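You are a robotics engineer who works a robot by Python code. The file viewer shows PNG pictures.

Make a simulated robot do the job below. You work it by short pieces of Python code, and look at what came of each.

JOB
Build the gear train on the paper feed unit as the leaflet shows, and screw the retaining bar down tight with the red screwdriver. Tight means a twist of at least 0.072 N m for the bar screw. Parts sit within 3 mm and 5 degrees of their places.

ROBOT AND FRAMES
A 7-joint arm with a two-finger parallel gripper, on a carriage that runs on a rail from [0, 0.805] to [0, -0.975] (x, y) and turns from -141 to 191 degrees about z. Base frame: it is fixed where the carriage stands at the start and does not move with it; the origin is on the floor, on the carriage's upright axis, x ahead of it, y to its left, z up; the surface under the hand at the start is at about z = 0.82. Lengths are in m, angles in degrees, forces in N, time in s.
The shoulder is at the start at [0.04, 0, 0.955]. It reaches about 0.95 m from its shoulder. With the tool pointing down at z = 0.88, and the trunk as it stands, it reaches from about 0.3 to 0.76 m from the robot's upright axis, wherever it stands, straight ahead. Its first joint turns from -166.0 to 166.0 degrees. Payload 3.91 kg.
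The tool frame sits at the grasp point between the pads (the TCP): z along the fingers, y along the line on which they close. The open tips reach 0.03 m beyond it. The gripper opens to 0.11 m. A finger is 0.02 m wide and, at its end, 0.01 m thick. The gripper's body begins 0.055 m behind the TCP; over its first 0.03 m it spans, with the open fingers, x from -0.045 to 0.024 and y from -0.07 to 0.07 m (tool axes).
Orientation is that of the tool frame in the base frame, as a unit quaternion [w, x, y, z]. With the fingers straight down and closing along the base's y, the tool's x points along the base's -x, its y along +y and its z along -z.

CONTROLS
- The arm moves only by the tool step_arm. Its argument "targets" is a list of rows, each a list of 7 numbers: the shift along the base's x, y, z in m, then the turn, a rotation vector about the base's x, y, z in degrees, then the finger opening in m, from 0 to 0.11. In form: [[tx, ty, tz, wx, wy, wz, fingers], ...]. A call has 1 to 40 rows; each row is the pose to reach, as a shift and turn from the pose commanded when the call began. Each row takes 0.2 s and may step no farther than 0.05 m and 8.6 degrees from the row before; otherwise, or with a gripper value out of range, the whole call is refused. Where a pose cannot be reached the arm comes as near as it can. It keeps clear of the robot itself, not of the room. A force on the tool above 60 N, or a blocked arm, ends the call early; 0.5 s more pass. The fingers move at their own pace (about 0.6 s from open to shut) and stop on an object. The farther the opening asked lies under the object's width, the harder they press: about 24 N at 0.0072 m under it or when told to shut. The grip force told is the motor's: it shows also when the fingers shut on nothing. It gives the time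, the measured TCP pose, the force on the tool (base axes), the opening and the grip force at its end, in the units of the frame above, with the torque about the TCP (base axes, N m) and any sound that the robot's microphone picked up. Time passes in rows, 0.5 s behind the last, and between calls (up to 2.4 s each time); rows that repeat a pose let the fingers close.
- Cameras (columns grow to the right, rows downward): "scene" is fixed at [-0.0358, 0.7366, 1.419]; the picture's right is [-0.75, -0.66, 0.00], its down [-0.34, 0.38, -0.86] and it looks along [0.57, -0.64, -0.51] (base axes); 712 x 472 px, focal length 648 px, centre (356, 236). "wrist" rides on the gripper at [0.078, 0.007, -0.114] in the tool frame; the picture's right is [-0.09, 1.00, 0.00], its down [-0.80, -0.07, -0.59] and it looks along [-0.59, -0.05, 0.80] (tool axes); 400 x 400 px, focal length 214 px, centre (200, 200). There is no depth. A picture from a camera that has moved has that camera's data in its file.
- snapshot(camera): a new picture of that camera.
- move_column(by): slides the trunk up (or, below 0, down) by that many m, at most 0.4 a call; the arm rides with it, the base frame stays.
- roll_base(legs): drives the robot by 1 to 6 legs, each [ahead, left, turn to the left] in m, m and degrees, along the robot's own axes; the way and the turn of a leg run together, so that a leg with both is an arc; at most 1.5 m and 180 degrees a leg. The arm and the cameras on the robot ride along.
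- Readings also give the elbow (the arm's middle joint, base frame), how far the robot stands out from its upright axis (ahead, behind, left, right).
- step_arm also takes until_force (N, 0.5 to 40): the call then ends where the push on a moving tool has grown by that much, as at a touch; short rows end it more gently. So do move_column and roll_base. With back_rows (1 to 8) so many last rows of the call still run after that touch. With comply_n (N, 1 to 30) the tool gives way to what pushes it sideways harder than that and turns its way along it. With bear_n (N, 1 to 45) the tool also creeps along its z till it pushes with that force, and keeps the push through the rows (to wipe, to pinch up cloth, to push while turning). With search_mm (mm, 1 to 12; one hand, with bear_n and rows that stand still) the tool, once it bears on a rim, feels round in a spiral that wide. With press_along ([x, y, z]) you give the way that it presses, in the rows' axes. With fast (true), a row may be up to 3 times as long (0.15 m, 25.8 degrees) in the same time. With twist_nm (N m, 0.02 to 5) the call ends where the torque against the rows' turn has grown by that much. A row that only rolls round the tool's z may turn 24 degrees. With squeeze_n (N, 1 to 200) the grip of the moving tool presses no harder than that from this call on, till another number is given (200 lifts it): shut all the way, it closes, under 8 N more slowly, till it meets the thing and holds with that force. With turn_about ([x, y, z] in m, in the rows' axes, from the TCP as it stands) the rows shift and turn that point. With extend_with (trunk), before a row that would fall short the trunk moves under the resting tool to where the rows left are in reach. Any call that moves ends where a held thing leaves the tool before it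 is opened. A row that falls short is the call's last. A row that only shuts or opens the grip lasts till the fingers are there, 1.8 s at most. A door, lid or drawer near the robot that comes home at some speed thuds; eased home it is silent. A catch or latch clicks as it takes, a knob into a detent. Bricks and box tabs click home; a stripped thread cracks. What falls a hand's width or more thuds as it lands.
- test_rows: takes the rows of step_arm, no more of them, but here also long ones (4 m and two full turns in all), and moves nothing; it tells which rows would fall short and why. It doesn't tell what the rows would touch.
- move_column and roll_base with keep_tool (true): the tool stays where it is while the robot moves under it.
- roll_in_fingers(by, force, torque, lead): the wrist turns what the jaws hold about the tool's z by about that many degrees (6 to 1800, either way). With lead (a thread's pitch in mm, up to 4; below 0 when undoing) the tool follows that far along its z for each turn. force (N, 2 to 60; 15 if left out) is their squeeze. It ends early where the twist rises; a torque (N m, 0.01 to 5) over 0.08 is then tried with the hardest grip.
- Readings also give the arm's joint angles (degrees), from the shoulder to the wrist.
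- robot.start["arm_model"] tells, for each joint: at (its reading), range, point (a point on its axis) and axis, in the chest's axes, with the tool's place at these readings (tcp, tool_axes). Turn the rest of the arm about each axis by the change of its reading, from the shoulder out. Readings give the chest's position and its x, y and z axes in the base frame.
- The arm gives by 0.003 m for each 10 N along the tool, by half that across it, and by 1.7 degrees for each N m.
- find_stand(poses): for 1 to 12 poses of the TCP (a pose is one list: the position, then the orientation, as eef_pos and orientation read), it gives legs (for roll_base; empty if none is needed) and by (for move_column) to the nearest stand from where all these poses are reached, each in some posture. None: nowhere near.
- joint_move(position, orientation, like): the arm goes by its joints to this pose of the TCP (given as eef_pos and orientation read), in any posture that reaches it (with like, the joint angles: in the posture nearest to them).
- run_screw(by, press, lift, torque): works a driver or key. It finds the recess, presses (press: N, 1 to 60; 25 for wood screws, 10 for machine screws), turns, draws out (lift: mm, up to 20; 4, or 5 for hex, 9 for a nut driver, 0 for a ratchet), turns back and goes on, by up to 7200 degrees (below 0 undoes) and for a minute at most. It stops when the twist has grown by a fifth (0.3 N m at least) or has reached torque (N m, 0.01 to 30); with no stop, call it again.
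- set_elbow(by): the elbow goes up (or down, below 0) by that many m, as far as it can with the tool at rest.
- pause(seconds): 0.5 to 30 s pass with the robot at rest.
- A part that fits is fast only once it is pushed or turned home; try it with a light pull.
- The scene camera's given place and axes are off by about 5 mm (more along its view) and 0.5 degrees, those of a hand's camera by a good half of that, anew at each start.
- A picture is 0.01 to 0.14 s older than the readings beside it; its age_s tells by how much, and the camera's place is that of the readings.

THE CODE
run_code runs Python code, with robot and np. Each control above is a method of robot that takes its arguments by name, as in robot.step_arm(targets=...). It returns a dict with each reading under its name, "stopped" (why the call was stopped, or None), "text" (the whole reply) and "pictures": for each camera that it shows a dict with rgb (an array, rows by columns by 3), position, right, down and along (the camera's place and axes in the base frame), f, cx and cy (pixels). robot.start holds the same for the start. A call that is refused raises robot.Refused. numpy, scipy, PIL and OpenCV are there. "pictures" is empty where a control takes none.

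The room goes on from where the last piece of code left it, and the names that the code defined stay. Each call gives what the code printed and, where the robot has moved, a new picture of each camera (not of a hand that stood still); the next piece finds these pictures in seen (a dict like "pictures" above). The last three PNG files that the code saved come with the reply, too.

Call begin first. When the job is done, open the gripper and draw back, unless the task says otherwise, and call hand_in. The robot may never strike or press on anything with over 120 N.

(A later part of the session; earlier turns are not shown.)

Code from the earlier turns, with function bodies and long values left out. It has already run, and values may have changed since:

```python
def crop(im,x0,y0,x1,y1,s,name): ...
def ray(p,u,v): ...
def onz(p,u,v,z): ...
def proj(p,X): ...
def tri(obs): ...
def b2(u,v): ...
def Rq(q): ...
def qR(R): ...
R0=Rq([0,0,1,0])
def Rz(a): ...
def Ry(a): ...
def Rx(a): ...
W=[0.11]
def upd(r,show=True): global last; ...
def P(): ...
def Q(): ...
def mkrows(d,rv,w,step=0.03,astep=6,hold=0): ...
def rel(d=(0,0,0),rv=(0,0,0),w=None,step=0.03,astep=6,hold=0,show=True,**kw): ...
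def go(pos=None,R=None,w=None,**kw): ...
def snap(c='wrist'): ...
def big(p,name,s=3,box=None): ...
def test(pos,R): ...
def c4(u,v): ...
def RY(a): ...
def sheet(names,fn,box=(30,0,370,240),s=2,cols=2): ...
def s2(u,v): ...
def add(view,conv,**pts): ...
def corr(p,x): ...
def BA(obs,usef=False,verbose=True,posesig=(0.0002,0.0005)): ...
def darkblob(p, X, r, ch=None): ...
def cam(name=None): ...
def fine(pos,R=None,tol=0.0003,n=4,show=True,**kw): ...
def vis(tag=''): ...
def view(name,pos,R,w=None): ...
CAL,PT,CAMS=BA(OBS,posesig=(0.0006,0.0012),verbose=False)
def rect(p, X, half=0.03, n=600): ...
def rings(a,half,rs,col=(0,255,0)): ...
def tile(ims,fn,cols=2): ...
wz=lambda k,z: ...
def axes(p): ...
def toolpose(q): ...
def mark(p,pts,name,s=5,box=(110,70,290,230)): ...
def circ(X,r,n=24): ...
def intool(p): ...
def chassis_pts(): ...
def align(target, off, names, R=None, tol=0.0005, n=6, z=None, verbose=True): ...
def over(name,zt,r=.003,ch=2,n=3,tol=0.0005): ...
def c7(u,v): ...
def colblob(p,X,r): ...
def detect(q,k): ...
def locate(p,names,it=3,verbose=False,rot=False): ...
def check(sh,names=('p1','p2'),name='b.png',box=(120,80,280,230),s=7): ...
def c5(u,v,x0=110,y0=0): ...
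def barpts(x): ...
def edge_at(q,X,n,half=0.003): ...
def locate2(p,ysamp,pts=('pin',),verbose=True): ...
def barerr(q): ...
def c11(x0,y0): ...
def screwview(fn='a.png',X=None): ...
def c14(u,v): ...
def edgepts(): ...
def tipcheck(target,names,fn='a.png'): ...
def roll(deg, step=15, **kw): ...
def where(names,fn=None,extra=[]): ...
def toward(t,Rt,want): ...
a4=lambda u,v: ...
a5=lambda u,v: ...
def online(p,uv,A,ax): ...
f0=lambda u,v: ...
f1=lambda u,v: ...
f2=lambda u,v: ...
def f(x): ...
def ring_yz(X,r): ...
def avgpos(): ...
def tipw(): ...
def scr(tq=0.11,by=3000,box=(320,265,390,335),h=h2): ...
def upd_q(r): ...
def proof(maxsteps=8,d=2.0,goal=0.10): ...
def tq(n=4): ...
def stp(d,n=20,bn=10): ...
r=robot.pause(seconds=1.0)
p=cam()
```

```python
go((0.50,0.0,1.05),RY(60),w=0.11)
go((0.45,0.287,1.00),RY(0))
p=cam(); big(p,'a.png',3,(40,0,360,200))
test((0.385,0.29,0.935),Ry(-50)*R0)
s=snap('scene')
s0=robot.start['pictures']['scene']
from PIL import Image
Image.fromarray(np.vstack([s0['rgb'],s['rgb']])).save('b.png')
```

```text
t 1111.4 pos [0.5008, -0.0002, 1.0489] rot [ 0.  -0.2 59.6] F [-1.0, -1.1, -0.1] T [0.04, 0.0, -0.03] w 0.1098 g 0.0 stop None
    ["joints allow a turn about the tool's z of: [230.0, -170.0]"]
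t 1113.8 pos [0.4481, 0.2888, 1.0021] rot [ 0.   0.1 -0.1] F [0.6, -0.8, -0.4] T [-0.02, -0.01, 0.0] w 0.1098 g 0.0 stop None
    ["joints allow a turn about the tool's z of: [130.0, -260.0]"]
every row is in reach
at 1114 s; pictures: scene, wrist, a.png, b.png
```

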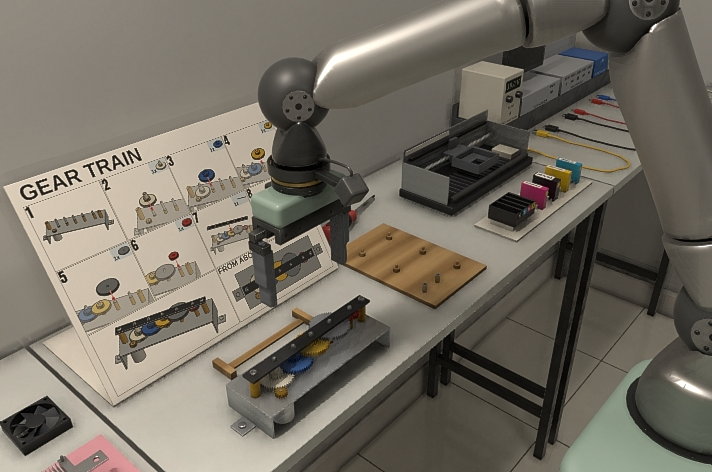

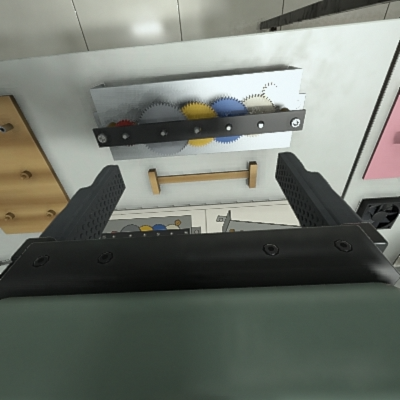

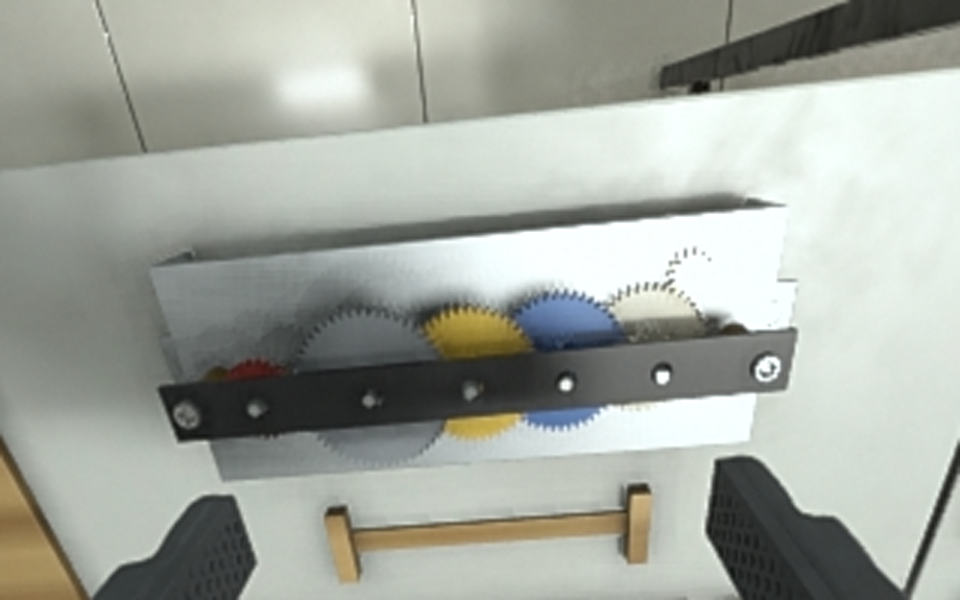

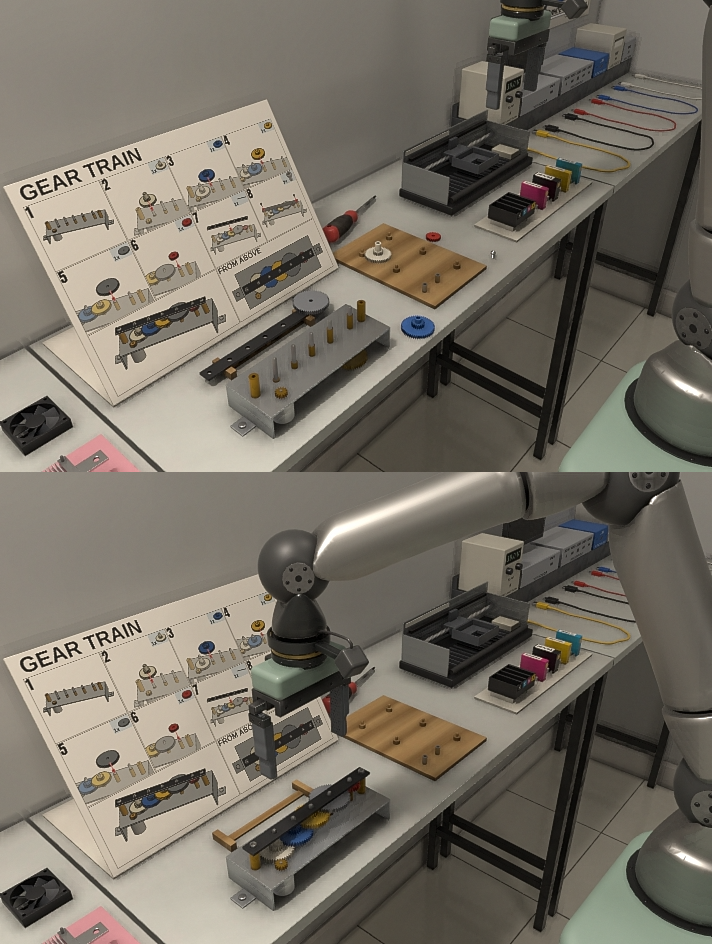

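```python
go((0.385,0.29,0.98),Ry(-50)*R0)
go((0.385,0.29,0.93),Ry(-55)*R0,until_force=5)
p=cam(); 
def bigr(p,fn,s,box):
    im=Image.fromarray(p['rgb']).crop(box); im=im.resize((im.width*s,im.height*s),Image.BICUBIC).rotate(180); im.save(fn)
print(proj(p,PT['p1']),proj(p,PT['p2']))
bigr(p,'a.png',5,(50,90,350,230))
```

```text
t 1115.9 pos [0.3874, 0.2888, 0.9803] rot [  0.2 -49.5   0.5] F [-0.2, -1.0, -0.2] T [-0.01, 0.0, 0.0] w 0.1098 g 0.0 stop None
    ["joints allow a turn about the tool's z of: [50.0, -280.0]"]
t 1118.3 pos [0.3828, 0.2904, 0.9308] rot [  0.  -55.3   0.2] F [-0.9, -0.4, 0.1] T [0.0, 0.02, -0.03] w 0.1098 g 0.0 stop None
    ["joints allow a turn about the tool's z of: [30.0, -300.0]"]
[305.6315 136.3474] [ 86.2129 152.8054]
at 1118 s; pictures: scene, wrist, a.png
```

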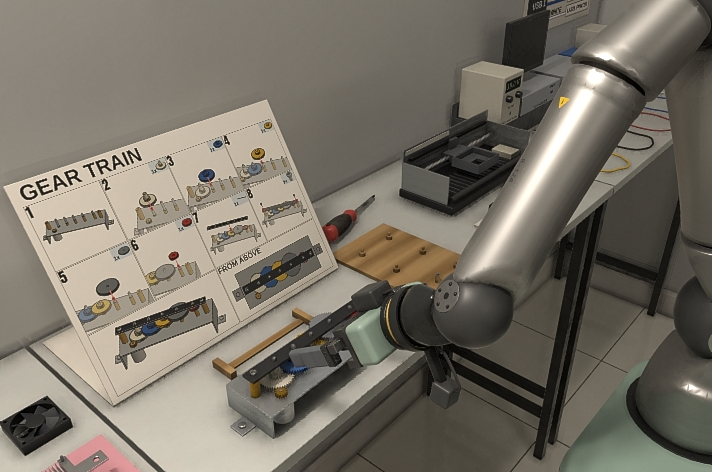

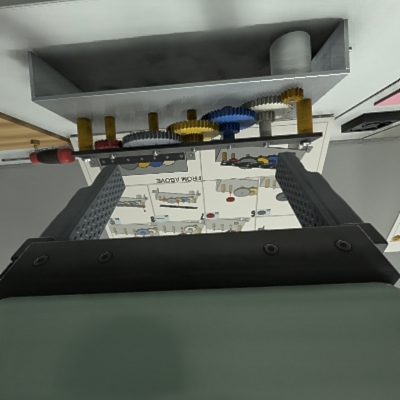

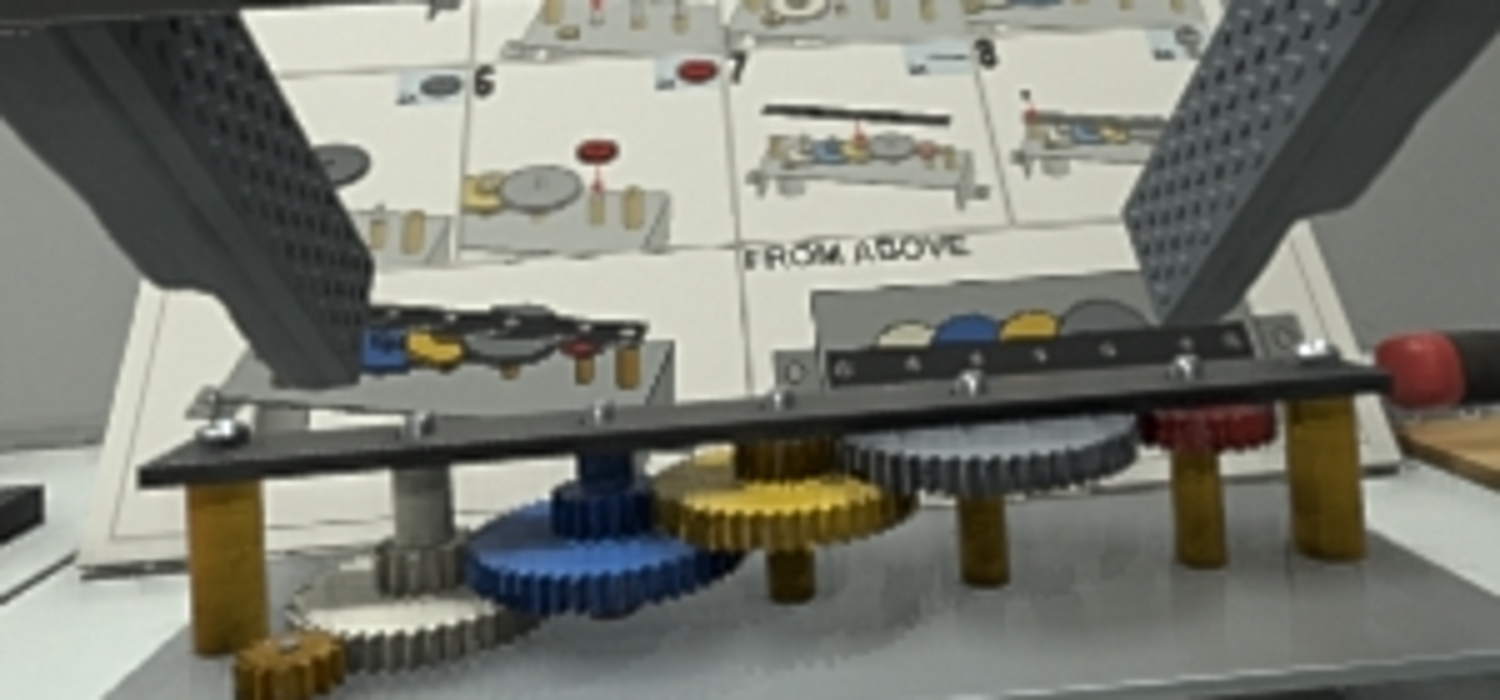

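```python
ims=[]
for y,k in ((0.375,'p1'),(0.18,'p2')):
    go((0.385,P()[1],0.935),Ry(-62)*R0,show=False)
    go((0.385,y,0.935),Ry(-62)*R0,show=False)
    go((0.39,y,0.918),Ry(-64)*R0,until_force=4)
    p=cam(); u,v=proj(p,PT[k]+[0,0,0.003]); u=int(u); v=int(v)
    print(p['position'])
    im=Image.fromarray(p['rgb']).crop((u-25,v-20,u+25,v+20)).resize((600,480),Image.BICUBIC).rotate(180); ims.append(np.array(im))
Image.fromarray(np.hstack(ims)).save('a.png')
```

```text
t 1121.3 pos [0.3904, 0.3759, 0.9164] rot [  0.1 -64.   -0.4] F [0.3, -0.3, -0.5] T [-0.01, -0.03, -0.01] w 0.1098 g 0.1 stop None
    ["joints allow a turn about the tool's z of: [30.0, -310.0]"]
[0.262  0.3855 0.8973]
t 1124.1 pos [0.3885, 0.2062, 0.9327] rot [ -0.2 -62.   -0.2] F [0.1, -0.3, 0.7] T [0.02, 0.02, -0.02] w 0.1098 g 0.1 stop None
    ['out of reach, approached as far as the arm can: row 1 (row 1: joint 4 at its end (1 is at the shoulder); short by 0.015 m and 1.0 degrees)', "joints allow a turn about the tool's z of: [20.0, -320.0]"]
[0.2594 0.218  0.918 ]
at 1124 s; pictures: scene, wrist, a.png
```

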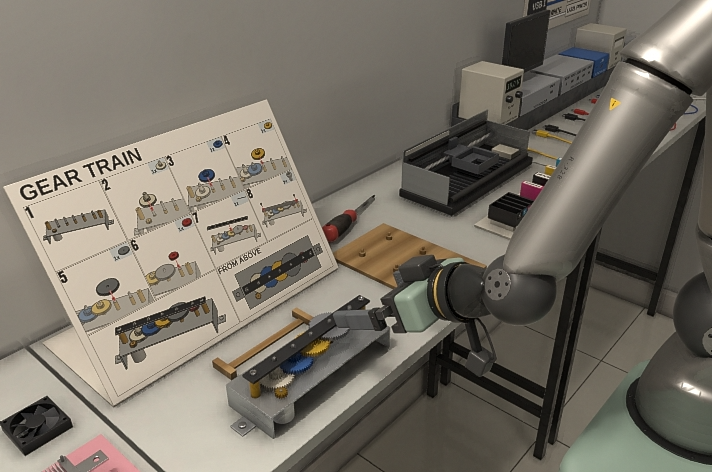

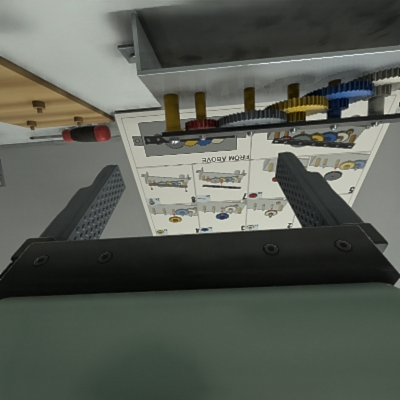

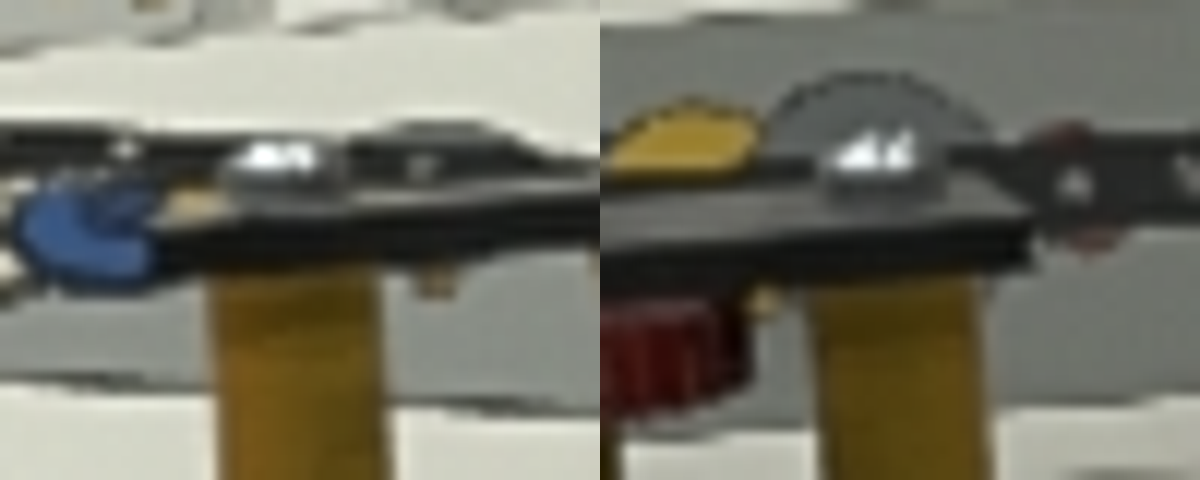

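```python
go((0.39,0.23,1.0),Ry(-50)*R0)
go((0.42,0.15,1.10),RY(0))
go((0.40,-0.05,1.15),RY(0))
r=robot.pause(seconds=2); upd(r)
s=snap('scene'); big(s,'b.png',4,(190,180,500,450))
```

```text
t 1125.3 pos [0.3906, 0.2318, 1.0031] rot [ -0.1 -49.6   0.4] F [-0.8, -0.2, -0.3] T [0.02, 0.0, -0.01] w 0.1098 g 0.1 stop None
    ["joints allow a turn about the tool's z of: [70.0, -270.0]"]
t 1127.5 pos [0.4187, 0.1494, 1.0983] rot [-0.1  0.  -0.5] F [0.1, -0.1, -0.7] T [0.0, 0.01, -0.05] w 0.1098 g 0.1 stop None
    ["joints allow a turn about the tool's z of: [140.0, -190.0]"]
t 1129.2 pos [0.3979, -0.0502, 1.1497] rot [ 0.2 -0.3  0.2] F [0.0, 0.3, 0.2] T [0.0, -0.02, 0.01] w 0.1098 g 0.0 stop None
    ["joints allow a turn about the tool's z of: [180.0, -170.0]"]
t 1131.2 pos [0.3978, -0.0498, 1.1489] rot [ 0.  -0.1  0. ] F [-0.5, -0.2, -0.9] T [0.02, -0.01, 0.01] w 0.1098 g 0.1 stop None
    ['mean force: [-0.01, -0.14, -0.01]']
at 1131 s; pictures: scene, wrist, b.png
```

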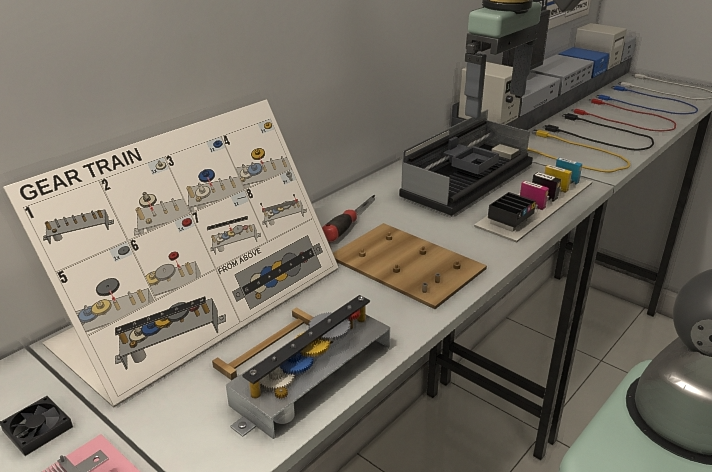

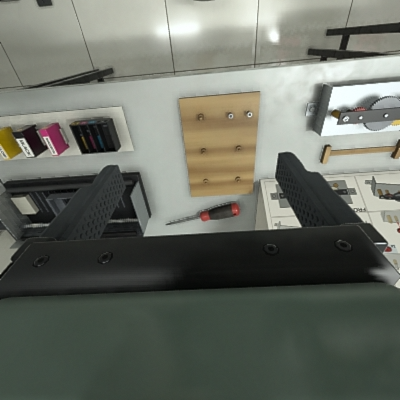

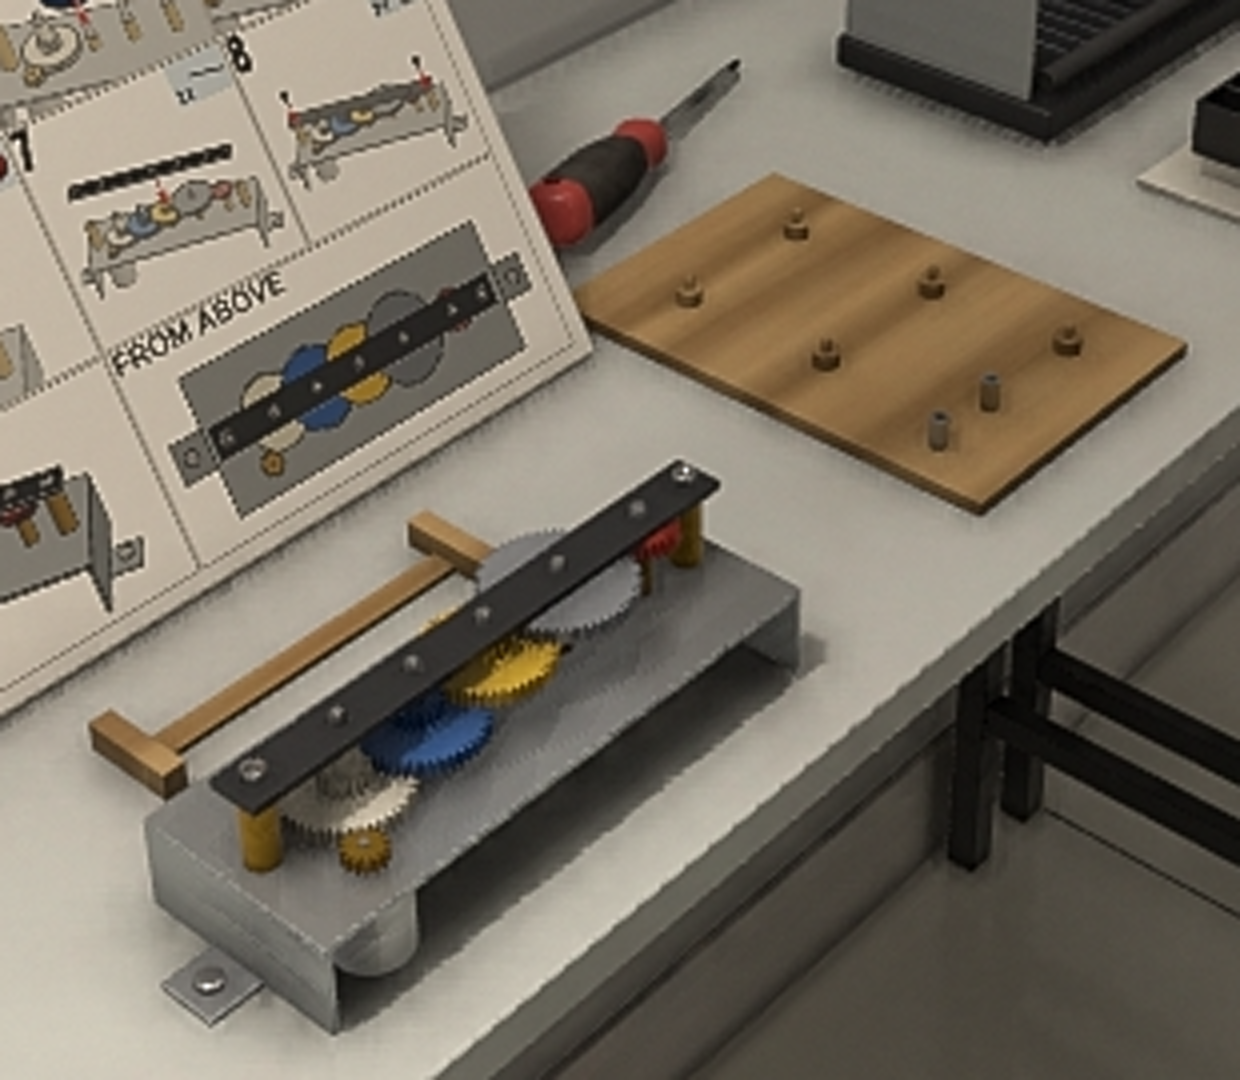

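Request:
hand_in()

```text
Handed in.
```

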